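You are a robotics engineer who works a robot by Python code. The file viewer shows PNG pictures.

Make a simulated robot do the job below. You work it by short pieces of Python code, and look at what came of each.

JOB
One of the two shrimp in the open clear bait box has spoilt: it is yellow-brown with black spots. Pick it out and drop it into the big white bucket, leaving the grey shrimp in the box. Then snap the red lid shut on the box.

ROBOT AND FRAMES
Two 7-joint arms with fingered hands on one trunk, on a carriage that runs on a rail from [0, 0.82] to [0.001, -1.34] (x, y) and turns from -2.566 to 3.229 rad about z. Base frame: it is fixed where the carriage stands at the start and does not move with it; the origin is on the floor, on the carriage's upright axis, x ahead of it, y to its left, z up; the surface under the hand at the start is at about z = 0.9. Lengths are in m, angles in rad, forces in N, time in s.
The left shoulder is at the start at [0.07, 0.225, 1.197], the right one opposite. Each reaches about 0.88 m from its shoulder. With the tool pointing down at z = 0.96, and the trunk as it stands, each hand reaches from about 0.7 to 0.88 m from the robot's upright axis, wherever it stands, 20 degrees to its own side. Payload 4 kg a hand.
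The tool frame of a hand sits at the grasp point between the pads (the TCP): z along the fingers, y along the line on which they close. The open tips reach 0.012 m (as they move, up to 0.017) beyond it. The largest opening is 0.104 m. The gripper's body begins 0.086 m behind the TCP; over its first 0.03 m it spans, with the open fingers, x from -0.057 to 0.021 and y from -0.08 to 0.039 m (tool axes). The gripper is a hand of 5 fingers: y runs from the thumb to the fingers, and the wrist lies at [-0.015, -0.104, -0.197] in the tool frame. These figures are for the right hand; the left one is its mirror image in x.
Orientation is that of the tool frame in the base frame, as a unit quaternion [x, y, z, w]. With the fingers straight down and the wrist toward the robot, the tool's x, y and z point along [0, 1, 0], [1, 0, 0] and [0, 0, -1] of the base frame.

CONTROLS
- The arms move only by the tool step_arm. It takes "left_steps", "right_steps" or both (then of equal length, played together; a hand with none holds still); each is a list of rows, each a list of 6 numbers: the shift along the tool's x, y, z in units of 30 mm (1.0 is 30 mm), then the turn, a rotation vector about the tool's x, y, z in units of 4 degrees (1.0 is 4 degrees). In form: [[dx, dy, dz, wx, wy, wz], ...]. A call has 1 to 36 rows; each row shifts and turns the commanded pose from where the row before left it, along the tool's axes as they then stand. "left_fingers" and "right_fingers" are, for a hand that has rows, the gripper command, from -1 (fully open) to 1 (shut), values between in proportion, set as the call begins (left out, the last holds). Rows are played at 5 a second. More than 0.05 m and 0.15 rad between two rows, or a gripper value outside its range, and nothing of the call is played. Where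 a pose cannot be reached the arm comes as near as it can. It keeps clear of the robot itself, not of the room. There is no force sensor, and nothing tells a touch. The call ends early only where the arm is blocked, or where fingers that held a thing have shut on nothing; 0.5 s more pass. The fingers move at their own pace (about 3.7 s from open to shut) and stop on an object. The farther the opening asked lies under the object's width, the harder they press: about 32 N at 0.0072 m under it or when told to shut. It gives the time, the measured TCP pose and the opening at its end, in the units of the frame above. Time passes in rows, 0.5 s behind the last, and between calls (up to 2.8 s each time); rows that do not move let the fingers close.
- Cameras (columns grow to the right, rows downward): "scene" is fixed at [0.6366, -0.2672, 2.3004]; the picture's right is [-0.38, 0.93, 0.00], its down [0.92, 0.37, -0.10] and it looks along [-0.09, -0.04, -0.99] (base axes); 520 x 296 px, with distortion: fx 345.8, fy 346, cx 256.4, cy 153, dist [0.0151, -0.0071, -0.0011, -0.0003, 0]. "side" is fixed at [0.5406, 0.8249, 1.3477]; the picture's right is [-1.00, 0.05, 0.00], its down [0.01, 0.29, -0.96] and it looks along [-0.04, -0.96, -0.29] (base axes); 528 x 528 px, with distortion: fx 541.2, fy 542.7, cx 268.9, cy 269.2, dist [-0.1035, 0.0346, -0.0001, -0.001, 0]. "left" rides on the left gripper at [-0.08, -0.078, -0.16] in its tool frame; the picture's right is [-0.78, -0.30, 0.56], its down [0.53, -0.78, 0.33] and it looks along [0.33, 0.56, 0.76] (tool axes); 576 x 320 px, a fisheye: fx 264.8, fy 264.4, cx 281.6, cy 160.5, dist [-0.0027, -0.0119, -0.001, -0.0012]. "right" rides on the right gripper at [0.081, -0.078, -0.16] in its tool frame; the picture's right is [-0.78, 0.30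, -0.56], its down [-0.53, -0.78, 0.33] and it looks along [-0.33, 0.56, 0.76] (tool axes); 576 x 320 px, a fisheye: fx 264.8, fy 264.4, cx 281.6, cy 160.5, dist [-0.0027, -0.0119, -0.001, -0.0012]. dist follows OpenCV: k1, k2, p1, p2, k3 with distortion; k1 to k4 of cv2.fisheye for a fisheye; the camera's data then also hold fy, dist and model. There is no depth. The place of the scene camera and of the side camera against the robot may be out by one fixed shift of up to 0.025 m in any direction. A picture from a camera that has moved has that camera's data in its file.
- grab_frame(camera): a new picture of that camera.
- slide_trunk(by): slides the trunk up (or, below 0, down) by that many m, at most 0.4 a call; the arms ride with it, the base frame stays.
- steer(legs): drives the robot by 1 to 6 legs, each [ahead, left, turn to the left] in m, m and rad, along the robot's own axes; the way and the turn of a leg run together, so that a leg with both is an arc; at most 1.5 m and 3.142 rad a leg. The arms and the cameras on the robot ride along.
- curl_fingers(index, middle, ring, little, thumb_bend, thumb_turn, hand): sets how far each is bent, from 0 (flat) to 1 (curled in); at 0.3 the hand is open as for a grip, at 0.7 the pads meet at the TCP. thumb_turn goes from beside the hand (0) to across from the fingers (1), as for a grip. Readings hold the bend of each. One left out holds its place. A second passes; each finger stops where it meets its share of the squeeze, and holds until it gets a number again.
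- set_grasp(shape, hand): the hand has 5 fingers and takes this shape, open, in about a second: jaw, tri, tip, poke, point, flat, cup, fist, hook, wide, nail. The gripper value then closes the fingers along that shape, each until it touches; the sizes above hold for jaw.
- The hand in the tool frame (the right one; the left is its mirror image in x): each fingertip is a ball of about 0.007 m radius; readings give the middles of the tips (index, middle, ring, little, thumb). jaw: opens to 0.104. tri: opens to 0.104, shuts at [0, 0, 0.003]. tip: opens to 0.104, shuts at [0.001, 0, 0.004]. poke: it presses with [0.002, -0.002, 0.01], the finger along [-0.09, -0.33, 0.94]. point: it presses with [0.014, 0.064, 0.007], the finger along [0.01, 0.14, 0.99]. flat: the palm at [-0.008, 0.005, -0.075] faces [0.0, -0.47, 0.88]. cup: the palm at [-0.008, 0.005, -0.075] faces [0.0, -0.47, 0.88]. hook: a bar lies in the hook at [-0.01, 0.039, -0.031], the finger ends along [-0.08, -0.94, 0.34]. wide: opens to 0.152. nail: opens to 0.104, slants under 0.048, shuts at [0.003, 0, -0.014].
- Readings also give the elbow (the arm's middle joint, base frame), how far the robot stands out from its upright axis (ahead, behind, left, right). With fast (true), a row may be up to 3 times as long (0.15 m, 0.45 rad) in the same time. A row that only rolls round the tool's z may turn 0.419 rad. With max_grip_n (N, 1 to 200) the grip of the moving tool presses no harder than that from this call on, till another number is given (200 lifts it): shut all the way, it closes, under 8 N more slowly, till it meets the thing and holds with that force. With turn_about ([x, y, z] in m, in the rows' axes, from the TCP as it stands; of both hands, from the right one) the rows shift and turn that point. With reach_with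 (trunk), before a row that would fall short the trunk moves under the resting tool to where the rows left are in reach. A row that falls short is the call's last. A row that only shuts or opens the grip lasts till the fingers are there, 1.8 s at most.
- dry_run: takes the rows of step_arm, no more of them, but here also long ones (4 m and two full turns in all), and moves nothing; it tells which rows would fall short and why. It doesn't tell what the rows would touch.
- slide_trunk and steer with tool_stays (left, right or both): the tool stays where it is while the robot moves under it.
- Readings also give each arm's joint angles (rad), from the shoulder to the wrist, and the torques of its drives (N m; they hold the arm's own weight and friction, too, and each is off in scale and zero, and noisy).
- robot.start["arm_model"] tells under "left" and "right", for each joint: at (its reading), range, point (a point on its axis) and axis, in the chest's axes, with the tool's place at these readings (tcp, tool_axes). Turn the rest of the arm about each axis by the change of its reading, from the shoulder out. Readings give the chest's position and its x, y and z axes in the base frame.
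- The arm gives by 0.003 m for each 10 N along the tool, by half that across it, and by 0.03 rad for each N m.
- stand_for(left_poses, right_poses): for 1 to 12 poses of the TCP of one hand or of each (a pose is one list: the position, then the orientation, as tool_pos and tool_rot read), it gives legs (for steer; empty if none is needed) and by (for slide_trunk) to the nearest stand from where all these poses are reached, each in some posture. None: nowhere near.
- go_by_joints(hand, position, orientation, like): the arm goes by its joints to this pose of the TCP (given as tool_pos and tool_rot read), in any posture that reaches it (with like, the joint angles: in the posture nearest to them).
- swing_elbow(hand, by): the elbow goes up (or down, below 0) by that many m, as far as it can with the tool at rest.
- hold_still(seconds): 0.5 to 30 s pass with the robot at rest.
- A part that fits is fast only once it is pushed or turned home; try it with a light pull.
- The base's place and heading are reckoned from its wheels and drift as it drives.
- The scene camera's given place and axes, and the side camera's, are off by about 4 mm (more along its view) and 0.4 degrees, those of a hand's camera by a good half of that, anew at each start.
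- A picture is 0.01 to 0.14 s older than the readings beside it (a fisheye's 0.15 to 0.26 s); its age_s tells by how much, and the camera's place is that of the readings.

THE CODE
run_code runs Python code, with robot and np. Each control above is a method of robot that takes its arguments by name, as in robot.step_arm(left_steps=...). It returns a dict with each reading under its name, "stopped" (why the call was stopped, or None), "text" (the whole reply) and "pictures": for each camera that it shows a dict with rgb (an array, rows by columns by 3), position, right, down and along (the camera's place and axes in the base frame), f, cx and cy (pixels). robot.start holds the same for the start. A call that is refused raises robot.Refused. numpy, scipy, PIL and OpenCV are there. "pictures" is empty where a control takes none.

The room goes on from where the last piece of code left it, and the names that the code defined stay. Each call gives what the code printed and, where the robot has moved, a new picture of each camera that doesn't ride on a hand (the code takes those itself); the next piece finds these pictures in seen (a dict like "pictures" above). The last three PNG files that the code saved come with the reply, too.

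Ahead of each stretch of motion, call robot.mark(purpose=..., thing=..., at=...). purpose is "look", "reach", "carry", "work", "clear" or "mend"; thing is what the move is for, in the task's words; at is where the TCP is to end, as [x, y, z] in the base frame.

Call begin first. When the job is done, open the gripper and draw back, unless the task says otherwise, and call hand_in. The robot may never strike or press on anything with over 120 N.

Request:
begin()

```text
The code runs in /workdir/runs/start0.
time: 0.0
left_tool_pos: [0.4957, 0.2271, 1.299]
left_tool_rot: [0.707, 0.707, 0.0, -0.001]
left_width: 0.1037
left_shape: jaw
left_bend: [0.3, 0.3, 0.3, 0.3, 0.3, 0.97]
left_fingertips: [[-0.0058, 0.0583, 0.0031], [0.0106, 0.06, 0.0044], [0.0283, 0.0602, 0.0001], [0.0426, 0.0563, -0.0192], [-0.0006, -0.0596, 0.0015]]
left_joint angles: [1.817, 0.787, -0.887, 1.81, -1.77, 2.007, -2.258]
left_joint torques: [16.98, -0.44, 6.44, -2.64, -0.41, -0.28, 0.04]
left_elbow: [0.3098, 0.455, 1.2697]
right_tool_pos: [0.5022, -0.2188, 1.3415]
right_tool_rot: [0.706, 0.708, 0.0, -0.001]
right_width: 0.1037
right_shape: jaw
right_bend: [0.3, 0.3, 0.3, 0.3, 0.3, 0.97]
right_fingertips: [[0.0059, 0.058, 0.0029], [-0.0108, 0.0594, 0.0035], [-0.0277, 0.0583, 0.0007], [-0.0431, 0.0573, -0.0183], [-0.0001, -0.0586, 0.0014]]
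right_joint angles: [1.957, 0.728, -0.969, 1.67, -1.738, 2.009, -2.297]
right_joint torques: [13.19, -2.62, 5.26, -2.66, -0.77, -0.67, 0.19]
right_elbow: [0.3102, -0.437, 1.3087]
trunk travel left (down, up): [-0.692, 0.248]
robot x, y, heading: [-0.0012, -0.0039, 0.001]
stands out: [0.578, 0.228, 1.04, 1.56]
chest position: [0.0001, 0.0004, 1.1979]
chest axes: [[1.0, 0.0, 0.0], [0.0, 1.0, 0.0], [0.0, 0.0, 1.0]]
at 0 s; pictures: scene, side
```

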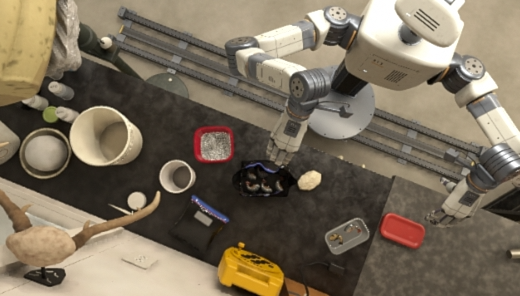

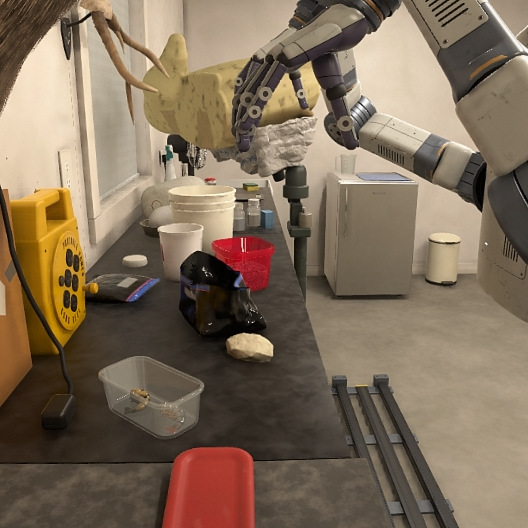

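```python
import numpy as np, cv2
from PIL import Image
print(robot.start.keys())
for k,v in robot.start.items():
    if k not in('pictures','text'): print(k,v)
for k,p in robot.start['pictures'].items():
    print(k,{a:b for a,b in p.items() if a!='rgb'})
def save(p,name,box=None,s=2):
    im=p['rgb'] if isinstance(p,dict) else p
    if box is not None: im=im[box[1]:box[3],box[0]:box[2]]
    im=cv2.resize(np.ascontiguousarray(im),None,fx=s,fy=s,interpolation=cv2.INTER_CUBIC)
    Image.fromarray(im).save(name)
P0=robot.start['pictures']
save(P0['scene'],'scene.png',s=3)
rl=robot.grab_frame(camera='left'); rr=robot.grab_frame(camera='right')
print(rl.keys(), {a:b for a,b in rl['pictures']['left'].items() if a!='rgb'})
save(rl['pictures']['left'],'l.png');save(rr['pictures']['right'],'r.png')
```

```text
dict_keys(['stopped', 'text', 'time', 'left_tool_pos', 'left_tool_rot', 'left_width', 'left_shape', 'left_bend', 'left_fingertips', 'left_joint angles', 'left_joint torques', 'left_elbow', 'right_tool_pos', 'right_tool_rot', 'right_width', 'right_shape', 'right_bend', 'right_fingertips', 'right_joint angles', 'right_joint torques', 'right_elbow', 'trunk travel left (down, up)', 'robot x, y, heading', 'stands out', 'chest position', 'chest axes', 'pictures', 'arm_model'])
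stopped None
time 0.0
left_tool_pos [0.4957, 0.2271, 1.299]
left_tool_rot [0.707, 0.707, 0.0, -0.001]
left_width 0.1037
left_shape jaw
left_bend [0.3, 0.3, 0.3, 0.3, 0.3, 0.97]
left_fingertips [[-0.0058, 0.0583, 0.0031], [0.0106, 0.06, 0.0044], [0.0283, 0.0602, 0.0001], [0.0426, 0.0563, -0.0192], [-0.0006, -0.0596, 0.0015]]
left_joint angles [1.817, 0.787, -0.887, 1.81, -1.77, 2.007, -2.258]
left_joint torques [16.98, -0.44, 6.44, -2.64, -0.41, -0.28, 0.04]
left_elbow [0.3098, 0.455, 1.2697]
right_tool_pos [0.5022, -0.2188, 1.3415]
right_tool_rot [0.706, 0.708, 0.0, -0.001]
right_width 0.1037
right_shape jaw
right_bend [0.3, 0.3, 0.3, 0.3, 0.3, 0.97]
right_fingertips [[0.0059, 0.058, 0.0029], [-0.0108, 0.0594, 0.0035], [-0.0277, 0.0583, 0.0007], [-0.0431, 0.0573, -0.0183], [-0.0001, -0.0586, 0.0014]]
right_joint angles [1.957, 0.728, -0.969, 1.67, -1.738, 2.009, -2.297]
right_joint torques [13.19, -2.62, 5.26, -2.66, -0.77, -0.67, 0.19]
right_elbow [0.3102, -0.437, 1.3087]
trunk travel left (down, up) [-0.692, 0.248]
robot x, y, heading [-0.0012, -0.0039, 0.001]
stands out [0.578, 0.228, 1.04, 1.56]
chest position [0.0001, 0.0004, 1.1979]
chest axes [[1.0, 0.0, 0.0], [0.0, 1.0, 0.0], [0.0, 0.0, 1.0]]
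arm_model {'left': {'at': [1.81706, 0.78697, -0.88715, 1.81043, -1.76994, 2.00748, -2.25915], 'range': [[-1.15192, 2.96706], [-0.40143, 2.56563], [-2.56563, 2.56563], [0.03491, 2.51327], [-2.86234, 2.86234], [-2.00713, 2.00713], [-3.00197, 3.00197]], 'point': [[0.07, 0.155, 0.0], [0.07, 0.225, 0.0], [0.1398, 0.2972, 0.0176], [0.3103, 0.4548, 0.0734], [0.3465, 0.3943, 0.1504], [0.3911, 0.2421, 0.2993], [0.4242, 0.2421, 0.2554]], 'axis': [[0.0, -1.0, 0.0], [-0.2438, 0.0, 0.9698], [-0.6847, -0.7082, -0.1721], [0.6228, -0.4459, -0.6428], [-0.2052, 0.6998, -0.6842], [0.6168, 0.6353, 0.4648], [-0.6018, 0.0, 0.7986]], 'slides': [False, False, False, False, False, False, False], 'tcp': [0.4955, 0.2271, 0.102], 'tool_axes': [[0.0, 1.0, 0.0], [1.0, 0.0, 0.0], [0.0, 0.0, -1.0]]}, 'right': {'at': [1.95564, 0.72728, -0.96779, 1.66941, -1.73922, 2.00835, -2.29633], 'range': [[-1.15192, 2.96706], [-0.40143, 2.56563], [-2.56563, 2.56563], [0.03491, 2.51327], [-2.86234, 2.86234], [-2.00713, 2.00713], [-3.00197, 3.00197]], 'point': [[0.07, -0.155, 0.0], [0.07, -0.225, 0.0], [0.1406, -0.2928, 0.0286], [0.3113, -0.4387, 0.11], [0.3487, -0.3813, 0.1887], [0.3976, -0.2339, 0.341], [0.4307, -0.2339, 0.2971]], 'axis': [[0.0, -1.0, 0.0], [0.3755, 0.0, -0.9268], [0.6924, -0.6648, 0.2805], [-0.6587, -0.4236, 0.6218], [0.2249, 0.6778, 0.7], [-0.5975, 0.6634, -0.4504], [0.6019, -0.0001, -0.7986]], 'slides': [False, False, False, False, False, False, False], 'tcp': [0.5021, -0.2189, 0.1438], 'tool_axes': [[0.0, 1.0, -0.0001], [1.0, 0.0, 0.0], [0.0, -0.0001, -1.0]]}}
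scene {'position': array([ 0.6366, -0.2672,  2.3004]), 'right': array([-0.3766,  0.9264,  0.    ]), 'down': array([ 0.9217,  0.3748, -0.0999]), 'along': array([-0.0925, -0.0376, -0.995 ]), 'f': 345.8, 'cx': 256.4, 'cy': 153.0, 'fy': 346.0, 'dist': array([ 0.0151, -0.0071, -0.0011, -0.0003,  0.    ]), 'model': 'radial', 'age_s': 0.081}
right {'position': array([ 0.4244, -0.1386,  1.5017]), 'right': array([ 0.2955, -0.7761,  0.5572]), 'down': array([-0.7769, -0.5346, -0.3325]), 'along': array([ 0.5559, -0.3346, -0.7609]), 'f': 264.8, 'cx': 281.6, 'cy': 160.5, 'fy': 264.4, 'dist': array([-0.0027, -0.0119, -0.001 , -0.0012]), 'model': 'fisheye', 'age_s': 0.202}
left {'position': array([0.4182, 0.1453, 1.4592]), 'right': array([-0.2964, -0.7763, -0.5564]), 'down': array([-0.777 ,  0.5347, -0.3322]), 'along': array([ 0.5554,  0.3339, -0.7616]), 'f': 264.8, 'cx': 281.6, 'cy': 160.5, 'fy': 264.4, 'dist': array([-0.0027, -0.0119, -0.001 , -0.0012]), 'model': 'fisheye', 'age_s': 0.203}
side {'position': array([0.5406, 0.8249, 1.3477]), 'right': array([-0.999 ,  0.0455,  0.    ]), 'down': array([ 0.0132,  0.2896, -0.957 ]), 'along': array([-0.0435, -0.9561, -0.2899]), 'f': 541.2, 'cx': 268.9, 'cy': 269.2, 'fy': 542.7, 'dist': array([-1.035e-01,  3.460e-02, -1.000e-04, -1.000e-03,  0.000e+00]), 'model': 'radial', 'age_s': 0.058}
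dict_keys(['stopped', 'text', 'taken', 'pictures']) {'position': array([0.4182, 0.1453, 1.4592]), 'right': array([-0.2964, -0.7763, -0.5564]), 'down': array([-0.777 ,  0.5347, -0.3322]), 'along': array([ 0.5554,  0.3339, -0.7616]), 'f': 264.8, 'cx': 281.6, 'cy': 160.5, 'fy': 264.4, 'dist': array([-0.0027, -0.0119, -0.001 , -0.0012]), 'model': 'fisheye', 'age_s': 0.203}
at 0 s; pictures: scene.png, l.png, r.png
```

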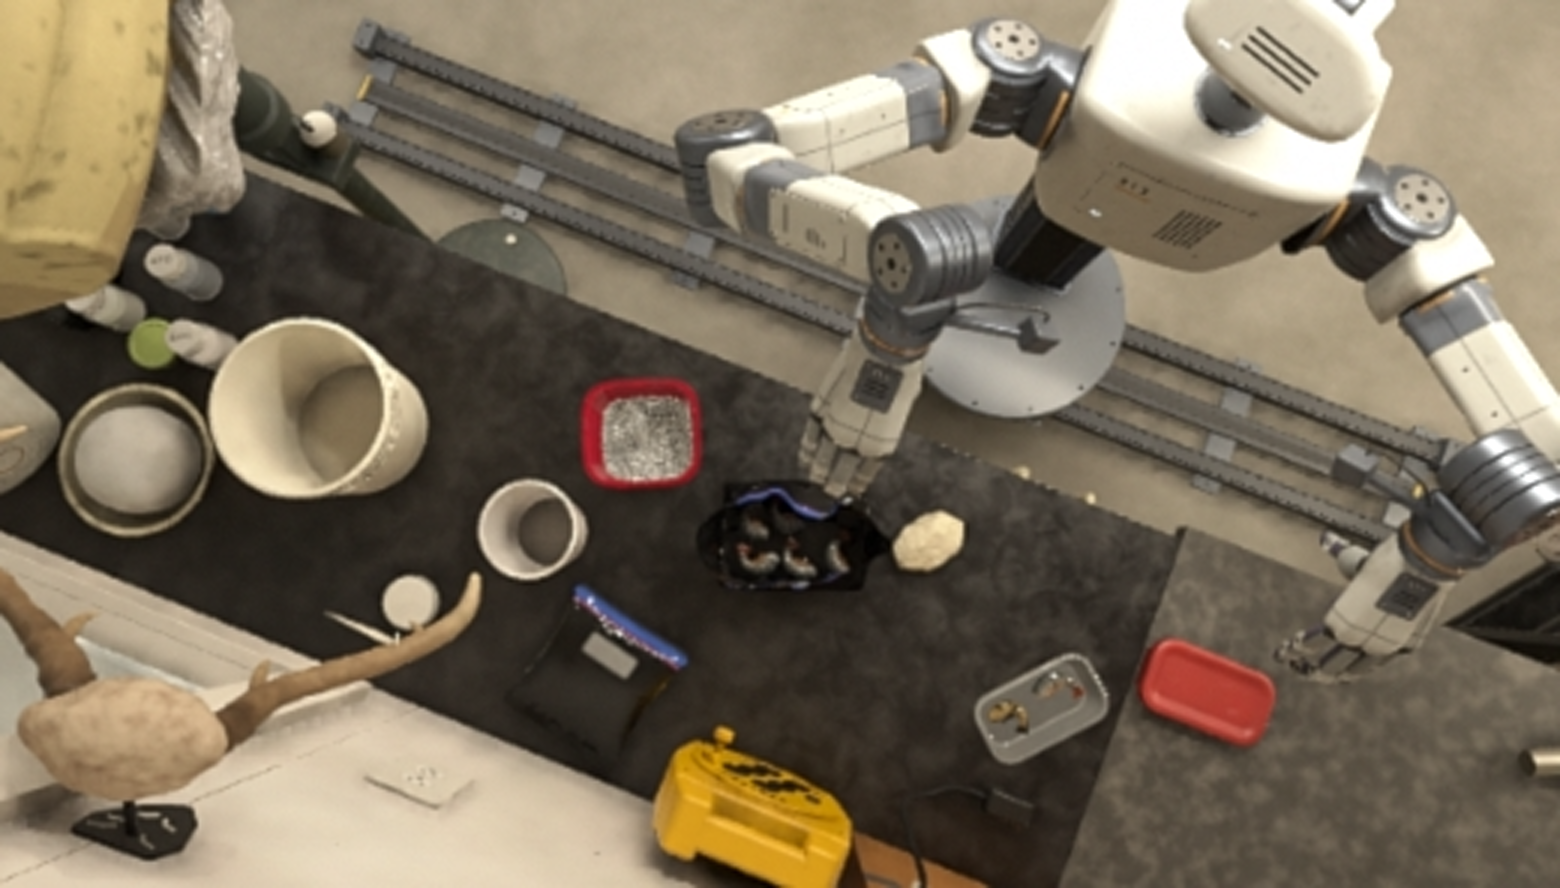

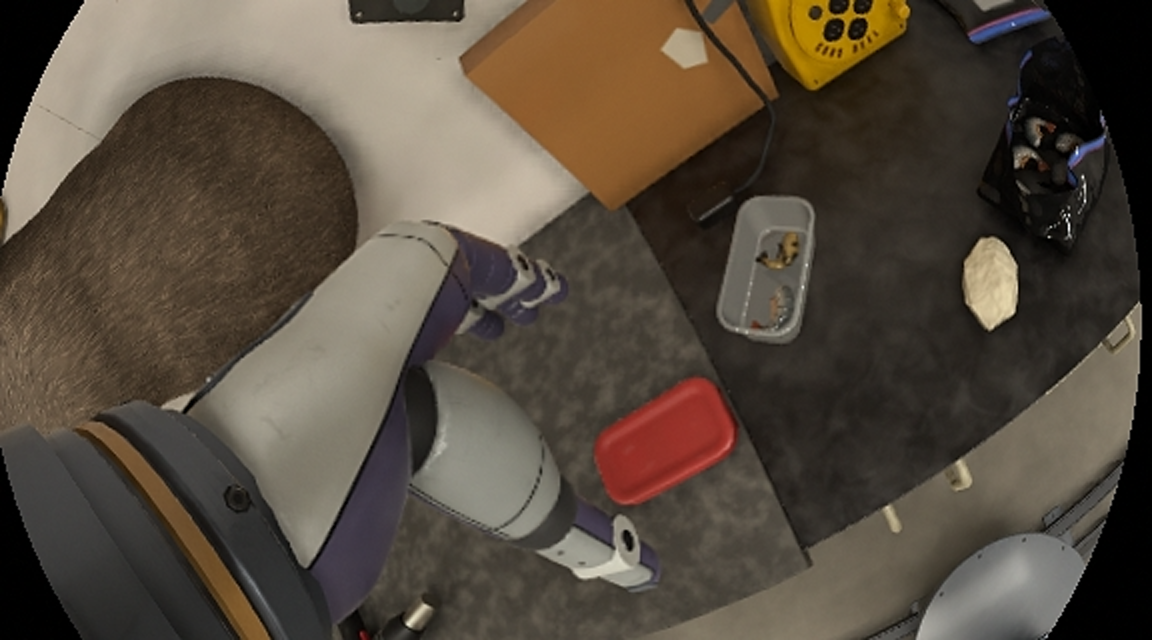

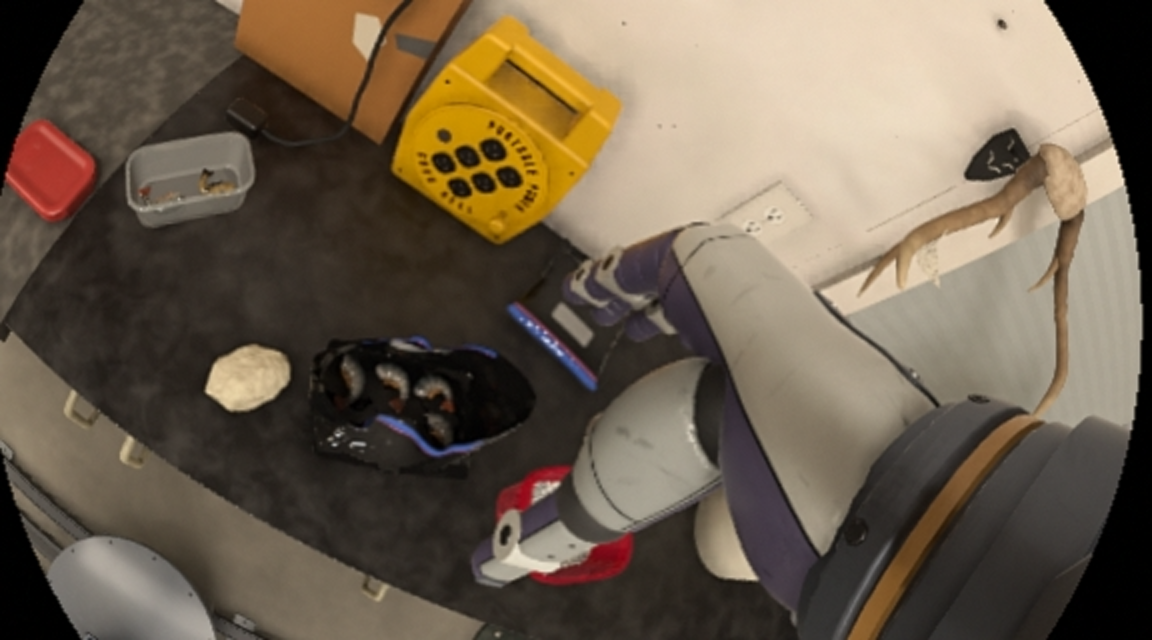

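```python
from scipy.spatial.transform import Rotation as Rot
from scipy.optimize import least_squares
def K(p): return np.array([[p['f'],0,p['cx']],[0,p.get('fy',p['f']),p['cy']],[0,0,1.]])
def Rc(p):
    R=np.array([p['right'],p['down'],p['along']],float)
    u,s,vt=np.linalg.svd(R); return u@vt
def proj(p,X):
    X=np.atleast_2d(np.array(X,float)); Xc=(X-p['position'])@Rc(p).T
    if p['model']=='fisheye':
        uv,_=cv2.fisheye.projectPoints(Xc.reshape(-1,1,3),np.zeros(3),np.zeros(3),K(p),np.array(p['dist'],float))
    else:
        uv,_=cv2.projectPoints(Xc.reshape(-1,1,3),np.zeros(3),np.zeros(3),K(p),np.array(p['dist'],float))
    return uv.reshape(-1,2)
def ray(p,uv):
    uv=np.array(uv,float).reshape(-1,1,2)
    if p['model']=='fisheye': n=cv2.fisheye.undistortPoints(uv,K(p),np.array(p['dist'],float))
    else: n=cv2.undistortPoints(uv,K(p),np.array(p['dist'],float))
    n=n.reshape(-1,2); d=np.c_[n,np.ones(len(n))]@Rc(p)
    return d/np.linalg.norm(d,axis=1,keepdims=True)
def onz(p,uv,z):
    d=ray(p,uv); t=(z-p['position'][2])/d[:,2]
    return p['position']+d*t[:,None]
def tri(obs):
    A=np.zeros((3,3));b=np.zeros(3)
    for p,uv in obs:
        d=ray(p,uv)[0];M=np.eye(3)-np.outer(d,d);A+=M;b+=M@p['position']
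    X=np.linalg.solve(A,b)
    return X,[np.round(proj(p,X)[0]-uv,1) for p,uv in obs]
def zoom(p,box,s=8,pts=None,lines=None,gain=1.0,grid=True):
    im=p['rgb'][box[1]:box[3],box[0]:box[2]]
    im=np.clip(im.astype(float)*gain,0,255).astype(np.uint8)
    im=cv2.resize(np.ascontiguousarray(im),None,fx=s,fy=s,interpolation=cv2.INTER_CUBIC)
    T=lambda uv:((np.array(uv)-np.array(box[:2])+0.5)*s-0.5)
    if grid:
        for x in range((box[0]//10+1)*10,box[2],10):
            X=int(T([x,0])[0]); cv2.line(im,(X,0),(X,8),(255,255,0),1); cv2.putText(im,str(x),(X-12,20),0,0.35,(255,255,0),1)
        for y in range((box[1]//10+1)*10,box[3],10):
            Y=int(T([0,y])[1]); cv2.line(im,(0,Y),(8,Y),(255,255,0),1); cv2.putText(im,str(y),(10,Y+4),0,0.35,(255,255,0),1)
    cols=[(0,255,0),(0,200,255),(255,0,255),(255,255,0),(255,128,0)]
    if lines is not None:
        for i,L in enumerate(lines):
            uv=T(proj(p,L)); cv2.polylines(im,[np.round(uv*16).astype(np.int32)],False,cols[i%5],1,cv2.LINE_AA,4)
    if pts is not None:
        for uv in T(proj(p,pts)): cv2.circle(im,(int(round(uv[0])),int(round(uv[1]))),3,(0,255,255),-1)
    return im
def out(im,name): Image.fromarray(im).save(name)
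L0=rl['pictures']['left'];R0=rr['pictures']['right'];S0=P0['scene'];D0=P0['side']
out(zoom(L0,(285,85,425,265),7,gain=1.3),'a.png')
out(zoom(D0,(85,340,275,528),6,gain=1.3),'b.png')
out(zoom(S0,(315,200,435,265),10,gain=1.3),'c.png')
```

```text
at 0 s; pictures: a.png, b.png, c.png
```

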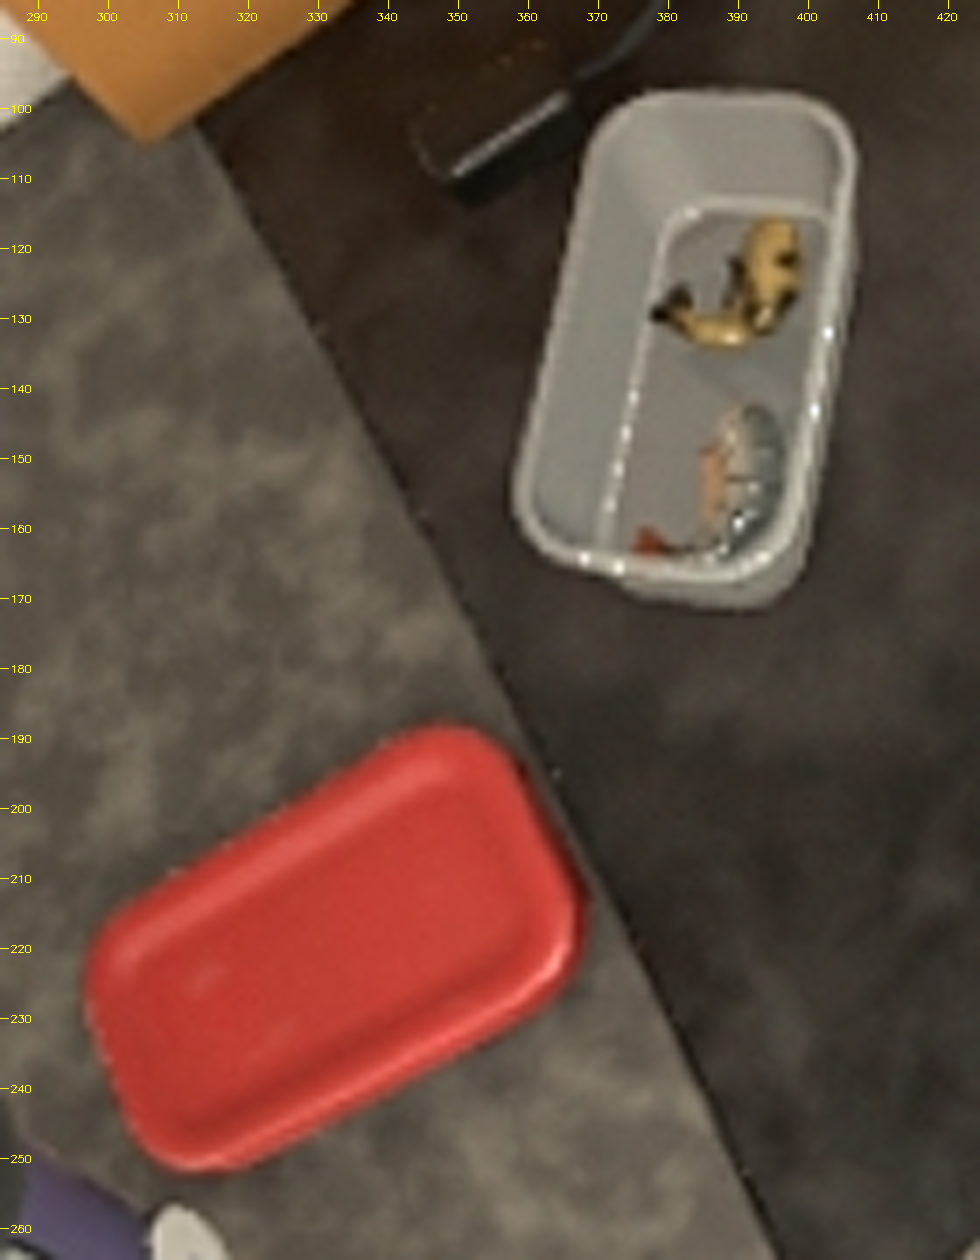

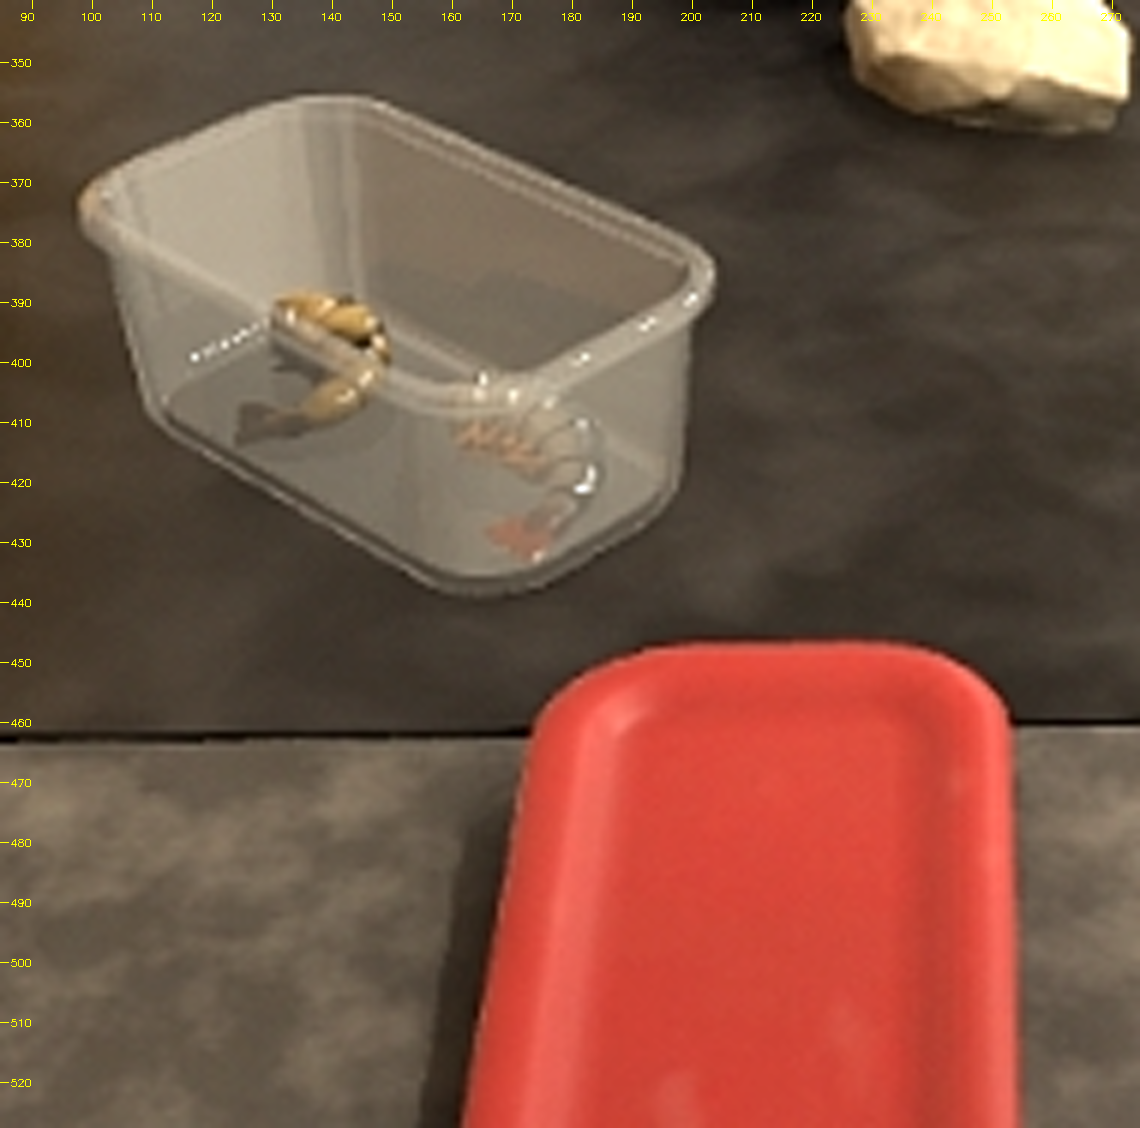

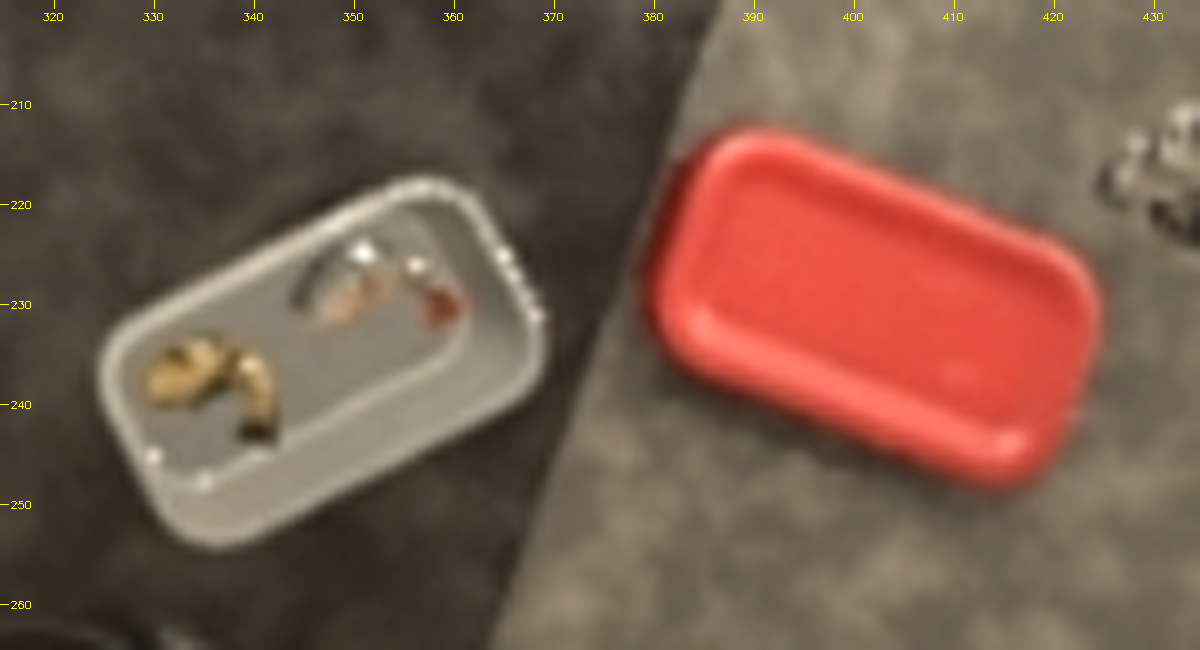

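```python
out(zoom(R0,(0,40,150,130),8,gain=1.3),'a.png')
out(zoom(D0,(120,150,330,350),5,gain=1.1),'b.png')
out(zoom(S0,(0,60,250,230),5,gain=1.1),'c.png')
```

```text
at 0 s; pictures: a.png, b.png, c.png
```

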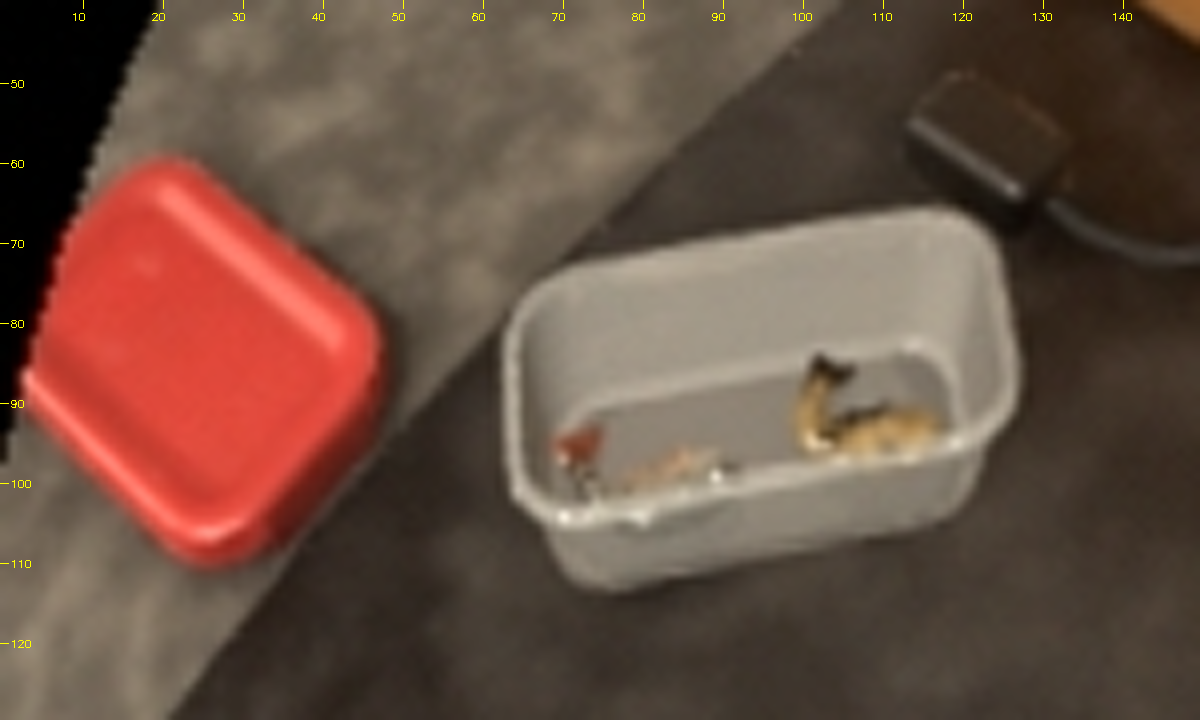

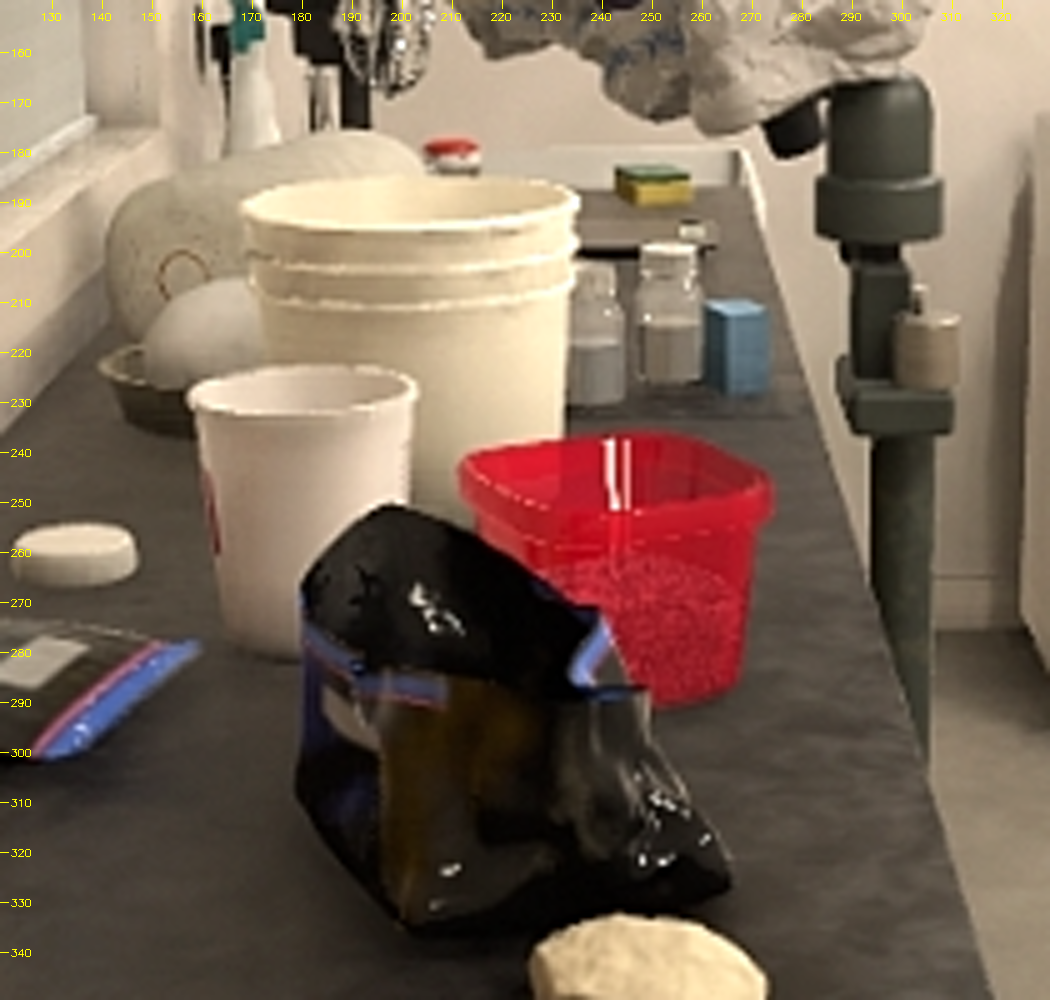

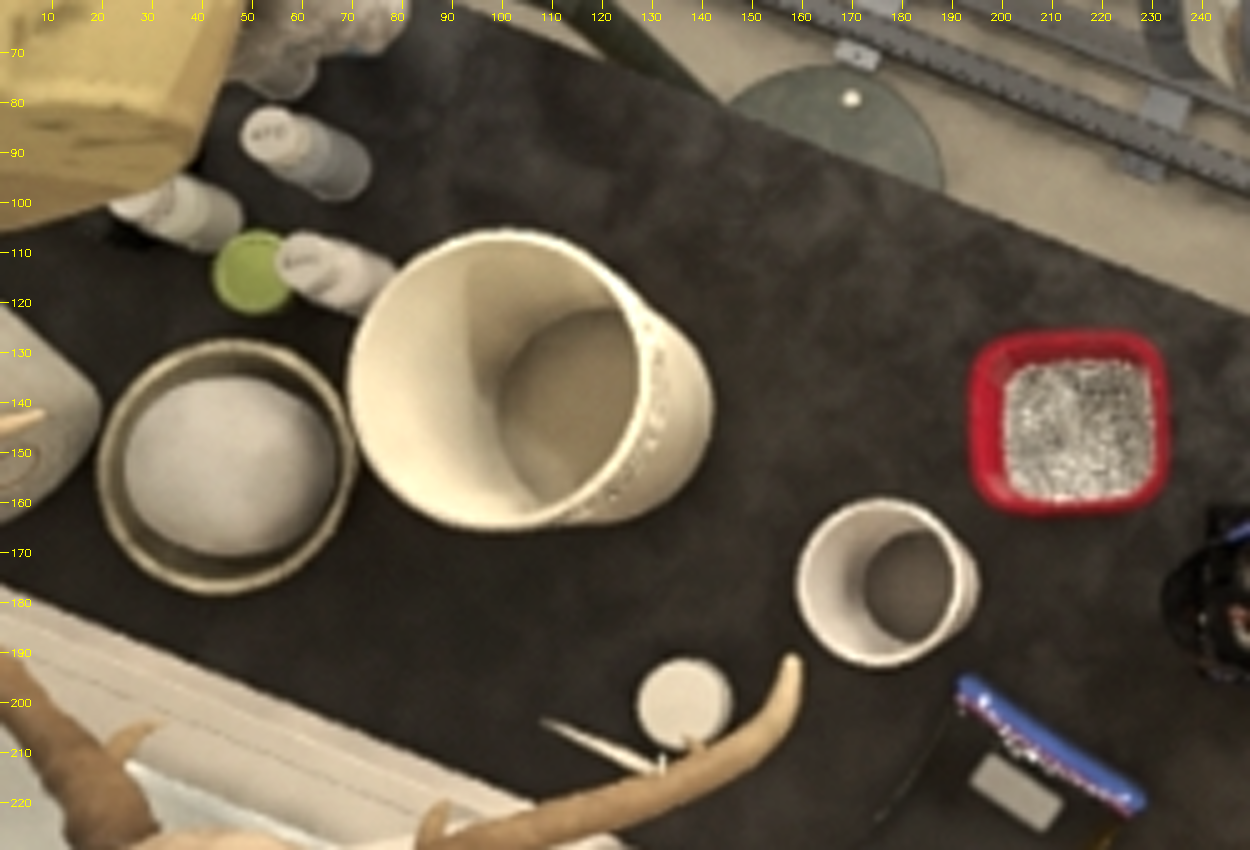

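```python
np.set_printoptions(precision=4,suppress=True)
F={'greytail':[(377,162),(72,95),(171,429),(358.7,230.3)],
'sptail':[(380.5,128.5),(103.3,86),(127,409.5),(340.3,242.7)],
'sphead':[(395.5,115.5),(116.5,92.5),(130.5,391),(329.3,238.5)],
'rock':[(495.3,141.5),(124,188.7),(250,346),(309.5,180.3)]}
for k,v in F.items():
    print(k,'LR',tri([(L0,v[0]),(R0,v[1])]),'\n   DS',tri([(D0,v[2]),(S0,v[3])]))
print('bucket',tri([(D0,(201.7,190.3)),(S0,(99.3,135.5))]))
print('cup',tri([(D0,(180.3,227.7)),(S0,(175,175.8))]))
```

```text
greytail LR (array([0.658 , 0.1696, 0.9255]), [array([0.2, 0.3]), array([ 0.2, -0.3])]) 
   DS (array([0.6434, 0.1681, 0.9177]), [array([ 3. , -0.2]), array([-0.2,  1.1])])
sptail LR (array([0.7283, 0.1221, 0.9196]), [array([-0.2, -0.3]), array([-0.2,  0.3])]) 
   DS (array([0.715 , 0.1179, 0.9193]), [array([ 2.8, -0. ]), array([-0.2,  1. ])])
sphead LR (array([0.7281, 0.0767, 0.9317]), [array([-0.4, -0.5]), array([-0.3,  0.5])]) 
   DS (array([0.7171, 0.0715, 0.9241]), [array([ 3.4, -0.1]), array([-0.2,  1.4])])
rock LR (array([ 0.5493, -0.075 ,  0.9204]), [array([-0.7, -1. ]), array([-0.5,  1. ])]) 
   DS (array([ 0.5321, -0.0833,  0.9261]), [array([ 1. , -0.1]), array([-0.2,  0.4])])
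bucket (array([ 0.6736, -0.8455,  1.0976]), [array([-0.5,  0. ]), array([ 0.2, -0.4])])
cup (array([ 0.7079, -0.5566,  1.0443]), [array([ 0., -0.]), array([-0.,  0.])])
at 0 s; pictures: none, as the robot has not moved
```

```python
from scipy.spatial import ConvexHull
from scipy import ndimage as ndi
def rrect(cx,cy,z,th,L,W,r,n=8):
    pts=[]
    for k,(sx,sy) in enumerate([(1,1),(-1,1),(-1,-1),(1,-1)]):
        a=np.linspace(k*np.pi/2,(k+1)*np.pi/2,n)
        pts.append(np.c_[sx*(L/2-r)+r*np.cos(a),sy*(W/2-r)+r*np.sin(a)])
    p=np.vstack(pts);p=np.vstack([p,p[:1]])
    c,s=np.cos(th),np.sin(th)
    return np.c_[cx+c*p[:,0]-s*p[:,1],cy+s*p[:,0]+c*p[:,1],np.full(len(p),z)]
def contour(p,box,score,thr,seed,s=6):
    im=p['rgb'][box[1]:box[3],box[0]:box[2]].astype(np.float32)
    sc=cv2.resize(score(im).astype(np.float32),None,fx=s,fy=s,interpolation=cv2.INTER_CUBIC)
    m=ndi.binary_fill_holes(sc>thr); m=ndi.binary_opening(m,iterations=s)
    lab,n=ndi.label(m); k=lab[int((seed[1]-box[1])*s),int((seed[0]-box[0])*s)]
    cs,_=cv2.findContours((lab==k).astype(np.uint8),cv2.RETR_EXTERNAL,cv2.CHAIN_APPROX_NONE)
    c=max(cs,key=len)[:,0,:].astype(float)
    ok=(c[:,0]>s)&(c[:,1]>s)&(c[:,0]<sc.shape[1]-2*s)&(c[:,1]<sc.shape[0]-2*s)
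    c=c[ok]
    return ((c+0.5)/s-0.5+np.array(box[:2]))[::max(1,len(c)//80)]
grey=lambda im:im.mean(2)
red=lambda im:im[...,0]-im[...,1]
def showc(p,box,cs,s=6,lines=None,gain=1.2):
    im=zoom(p,box,s,gain=gain,lines=lines)
    for c in cs:
        for uv in (c-np.array(box[:2])+0.5)*s-0.5: cv2.circle(im,(int(round(uv[0])),int(round(uv[1]))),1,(255,255,0),-1)
    return im
cb={'L':contour(L0,(352,92,415,178),grey,80,(385,140)),
    'R':contour(R0,(58,60,135,118),grey,95,(95,90)),
    'S':contour(S0,(320,212,372,258),grey,90,(345,236)),
    'D':contour(D0,(92,350,210,444),lambda im:im[...,2],66,(150,385))}
cl={'L':contour(L0,(290,180,375,258),red,62,(330,220)),
    'R':contour(R0,(0,50,55,115),red,62,(25,85)),
    'S':contour(S0,(374,206,430,254),red,62,(400,230)),
    'D':contour(D0,(155,440,265,528),red,62,(210,490))}
cl['R']=cl['R'][(cl['R'][:,0]>11)|(cl['R'][:,1]>93)]
out(showc(L0,(285,85,425,265),[cb['L'],cl['L']],5),'a.png')
out(showc(D0,(85,340,275,528),[cb['D'],cl['D']],5),'b.png')
out(np.vstack([showc(S0,(300,200,450,265),[cb['S'],cl['S']],6),showc(R0,(0,40,150,130),[cb['R'],cl['R']],6)]),'c.png')
```

```text
at 0 s; pictures: a.png, b.png, c.png
```

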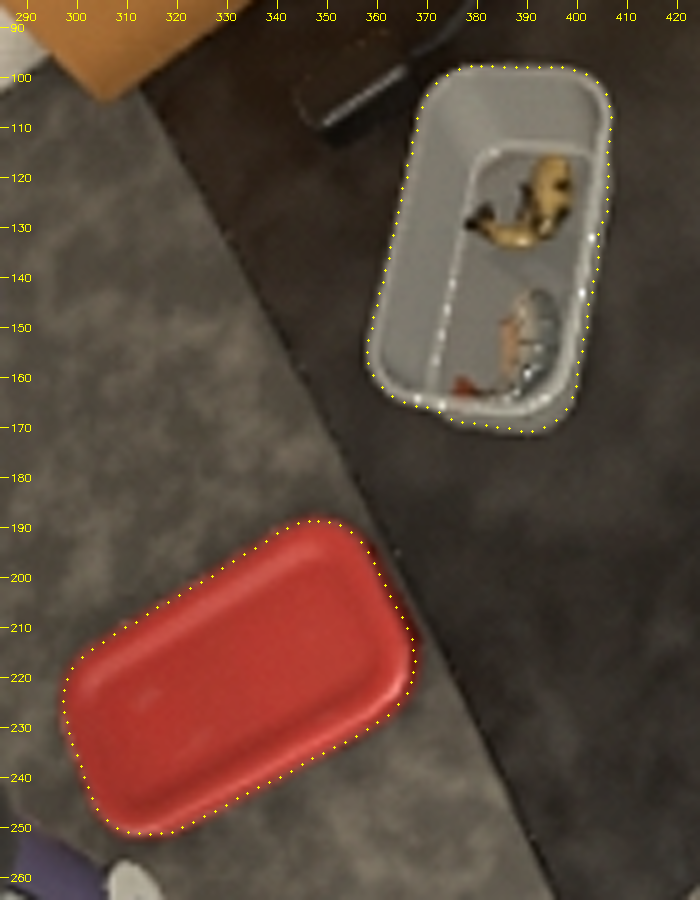

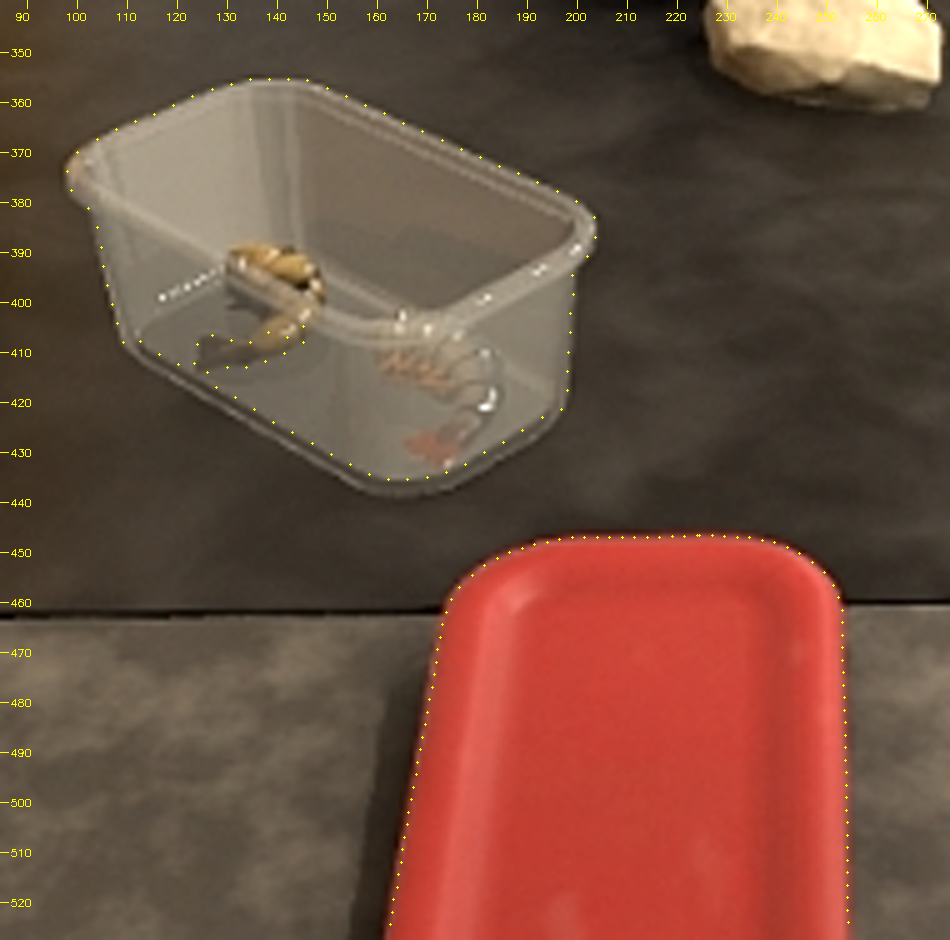

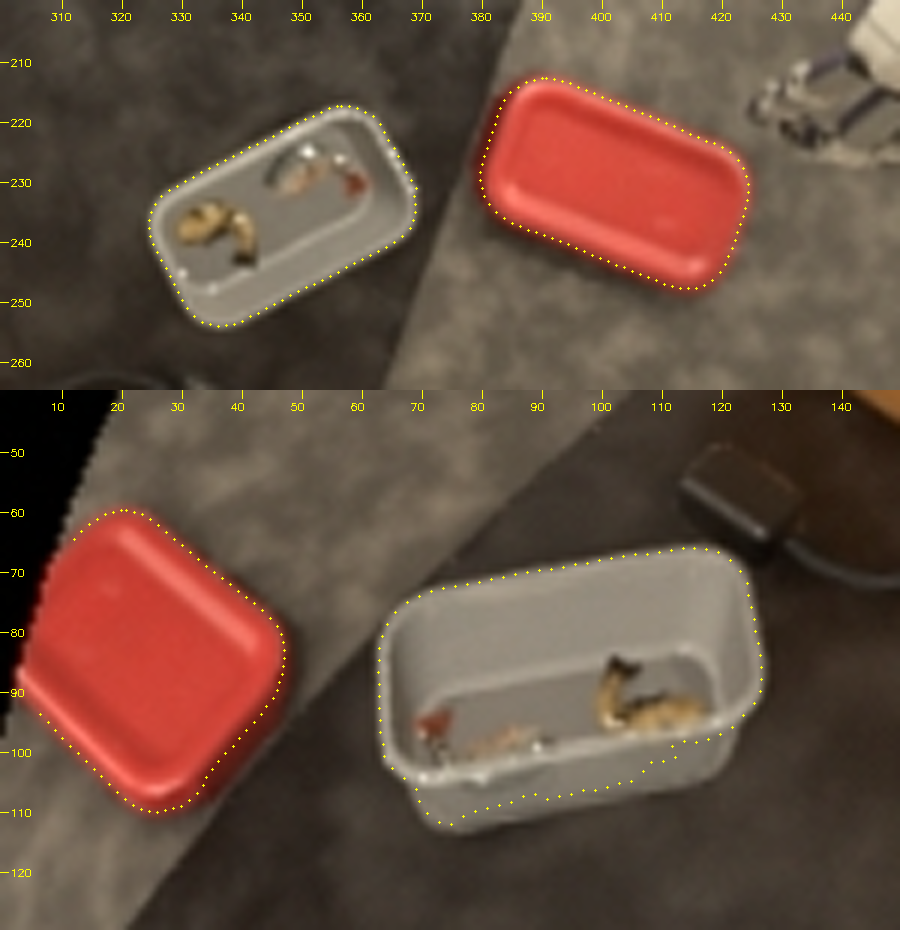

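```python
cb['R']=contour(R0,(58,60,135,118),grey,82,(95,90))
c=cb['R']; cb['R']=c[~((c[:,0]<80)&(c[:,1]<80))]
c=cb['D']; c=c[(c[:,1]<404)|((c[:,0]>196)&(c[:,1]<420))]
cb['D']=np.vstack([c,[(110,410),(120,416.5),(130,422.2),(140,428),(150,433.5),(157,437.3),(165,439),(175,436.7),(186,430.5),(196,424)]])
redn=lambda im:(im[...,0]-im[...,1])/(im[...,0]+im[...,1]+20)
cl={'L':contour(L0,(290,180,375,258),redn,.27,(330,220)),
    'R':contour(R0,(0,50,55,115),redn,.27,(25,85)),
    'S':contour(S0,(374,206,430,254),redn,.25,(400,230)),
    'D':contour(D0,(155,440,265,528),redn,.29,(210,490))}
cl['R']=cl['R'][(cl['R'][:,0]>12)|(cl['R'][:,1]>95)]
def camadj(p,d):
    q=dict(p);R=Rot.from_rotvec(d[3:6]).as_matrix()
    q['position']=p['position']+d[:3]
    for k in('right','down','along'): q[k]=R@p[k]
    return q
def sd_hull(uv,pts):
    h=ConvexHull(uv); return (pts@h.equations[:,:2].T+h.equations[:,2]).max(1)
def boxparts(b):
    cx,cy,th,zt,zb,L,W,r,Lb,Wb,rb=b
    rim=np.vstack([rrect(cx,cy,zt-0.0005,th,L,W,r),rrect(cx,cy,zt-0.004,th,L,W,r)])
    body=np.vstack([rrect(cx,cy,zt-0.004,th,L-0.008,W-0.008,r-0.004),rrect(cx,cy,zb,th,Lb,Wb,rb)])
    return rim,body
def lidpts(l):
    cx,cy,th,zt,zb,L,W,r=l
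    return np.vstack([rrect(cx,cy,zt,th,L-0.003,W-0.003,r-0.0015),rrect(cx,cy,zt-0.0015,th,L,W,r),rrect(cx,cy,zb,th,L,W,r)])
def resbox(p,b,c):
    rim,body=boxparts(b); return np.minimum(sd_hull(proj(p,rim),c),sd_hull(proj(p,body),c))
def reslid(p,l,c): return sd_hull(proj(p,lidpts(l)),c)
cams={'L':L0,'R':R0,'D':D0,'S':S0}
def unpack(x):
    b=x[:11];l=x[11:19];d=x[19:43].reshape(4,6);sh=x[43:46]
    C={}
    for i,k in enumerate('LRDS'):
        dd=d[i].copy()
        if k in'DS': dd[:3]+=sh
        C[k]=camadj(cams[k],dd)
    return b,l,d,sh,C
def f(x):
    b,l,d,sh,C=unpack(x);r=[]
    for k in 'LRDS':
        r.append(resbox(C[k],b,cb[k])/0.6); r.append(reslid(C[k],l,cl[k])/0.6)
    sg=np.array([[.0015]*3+[.003]*3]*2+[[.003]*3+[.005]*3]*2)
    r.append((d/sg).ravel()); r.append(sh/0.012)
    return np.concatenate(r)
x0=np.r_[0.69,0.125,-0.87,0.975,0.91,0.16,0.095,0.02,0.135,0.075,0.015, 0.61,0.33,1.57,0.93,0.915,0.165,0.10,0.022,np.zeros(27)]
s=least_squares(f,x0,x_scale=0.01,loss='soft_l1')
b,l,d,sh,C=unpack(s.x)
cov=np.linalg.inv(s.jac.T@s.jac);sg=np.sqrt(np.diag(cov))
print(b,sg[:11]);print(l,sg[11:19]);print(d,sh);print(np.std(s.fun))
B0,LID0,C0=b.copy(),l.copy(),C
out(showc(C['L'],(285,85,425,265),[cb['L'],cl['L']],5,lines=[*boxparts(b),lidpts(l)]),'a.png')
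out(showc(C['D'],(85,340,275,528),[cb['D'],cl['D']],5,lines=[*boxparts(b),lidpts(l)]),'b.png')
out(np.vstack([showc(C['S'],(300,200,450,265),[cb['S'],cl['S']],6,lines=[*boxparts(b),lidpts(l)]),showc(C['R'],(0,40,150,130),[cb['R'],cl['R']],6,lines=[*boxparts(b),lidpts(l)])]),'c.png')
```

```text
[ 0.7006  0.1253 -0.7291  0.9591  0.8996  0.1619  0.0891  0.0251  0.1386
  0.0683  0.0159] [0.0033 0.0035 0.0047 0.0037 0.0039 0.0009 0.0007 0.0011 0.0014 0.001
 0.0017]
[0.6023 0.326  1.5711 0.9243 0.9066 0.1669 0.0971 0.0315] [0.0032 0.0037 0.004  0.0038 0.0039 0.0011 0.0006 0.0008]
[[ 0.0013  0.0024 -0.0019  0.0017 -0.0039  0.0011]
 [-0.0017 -0.0032  0.0028  0.0036  0.0045 -0.0129]
 [-0.0016 -0.0004  0.0012 -0.     -0.0024  0.0004]
 [ 0.0028  0.0007 -0.0021  0.0029 -0.0043  0.0043]] [ 0.0193  0.0054 -0.0147]
0.6296795725777452
at 0 s; pictures: a.png, b.png, c.png
```

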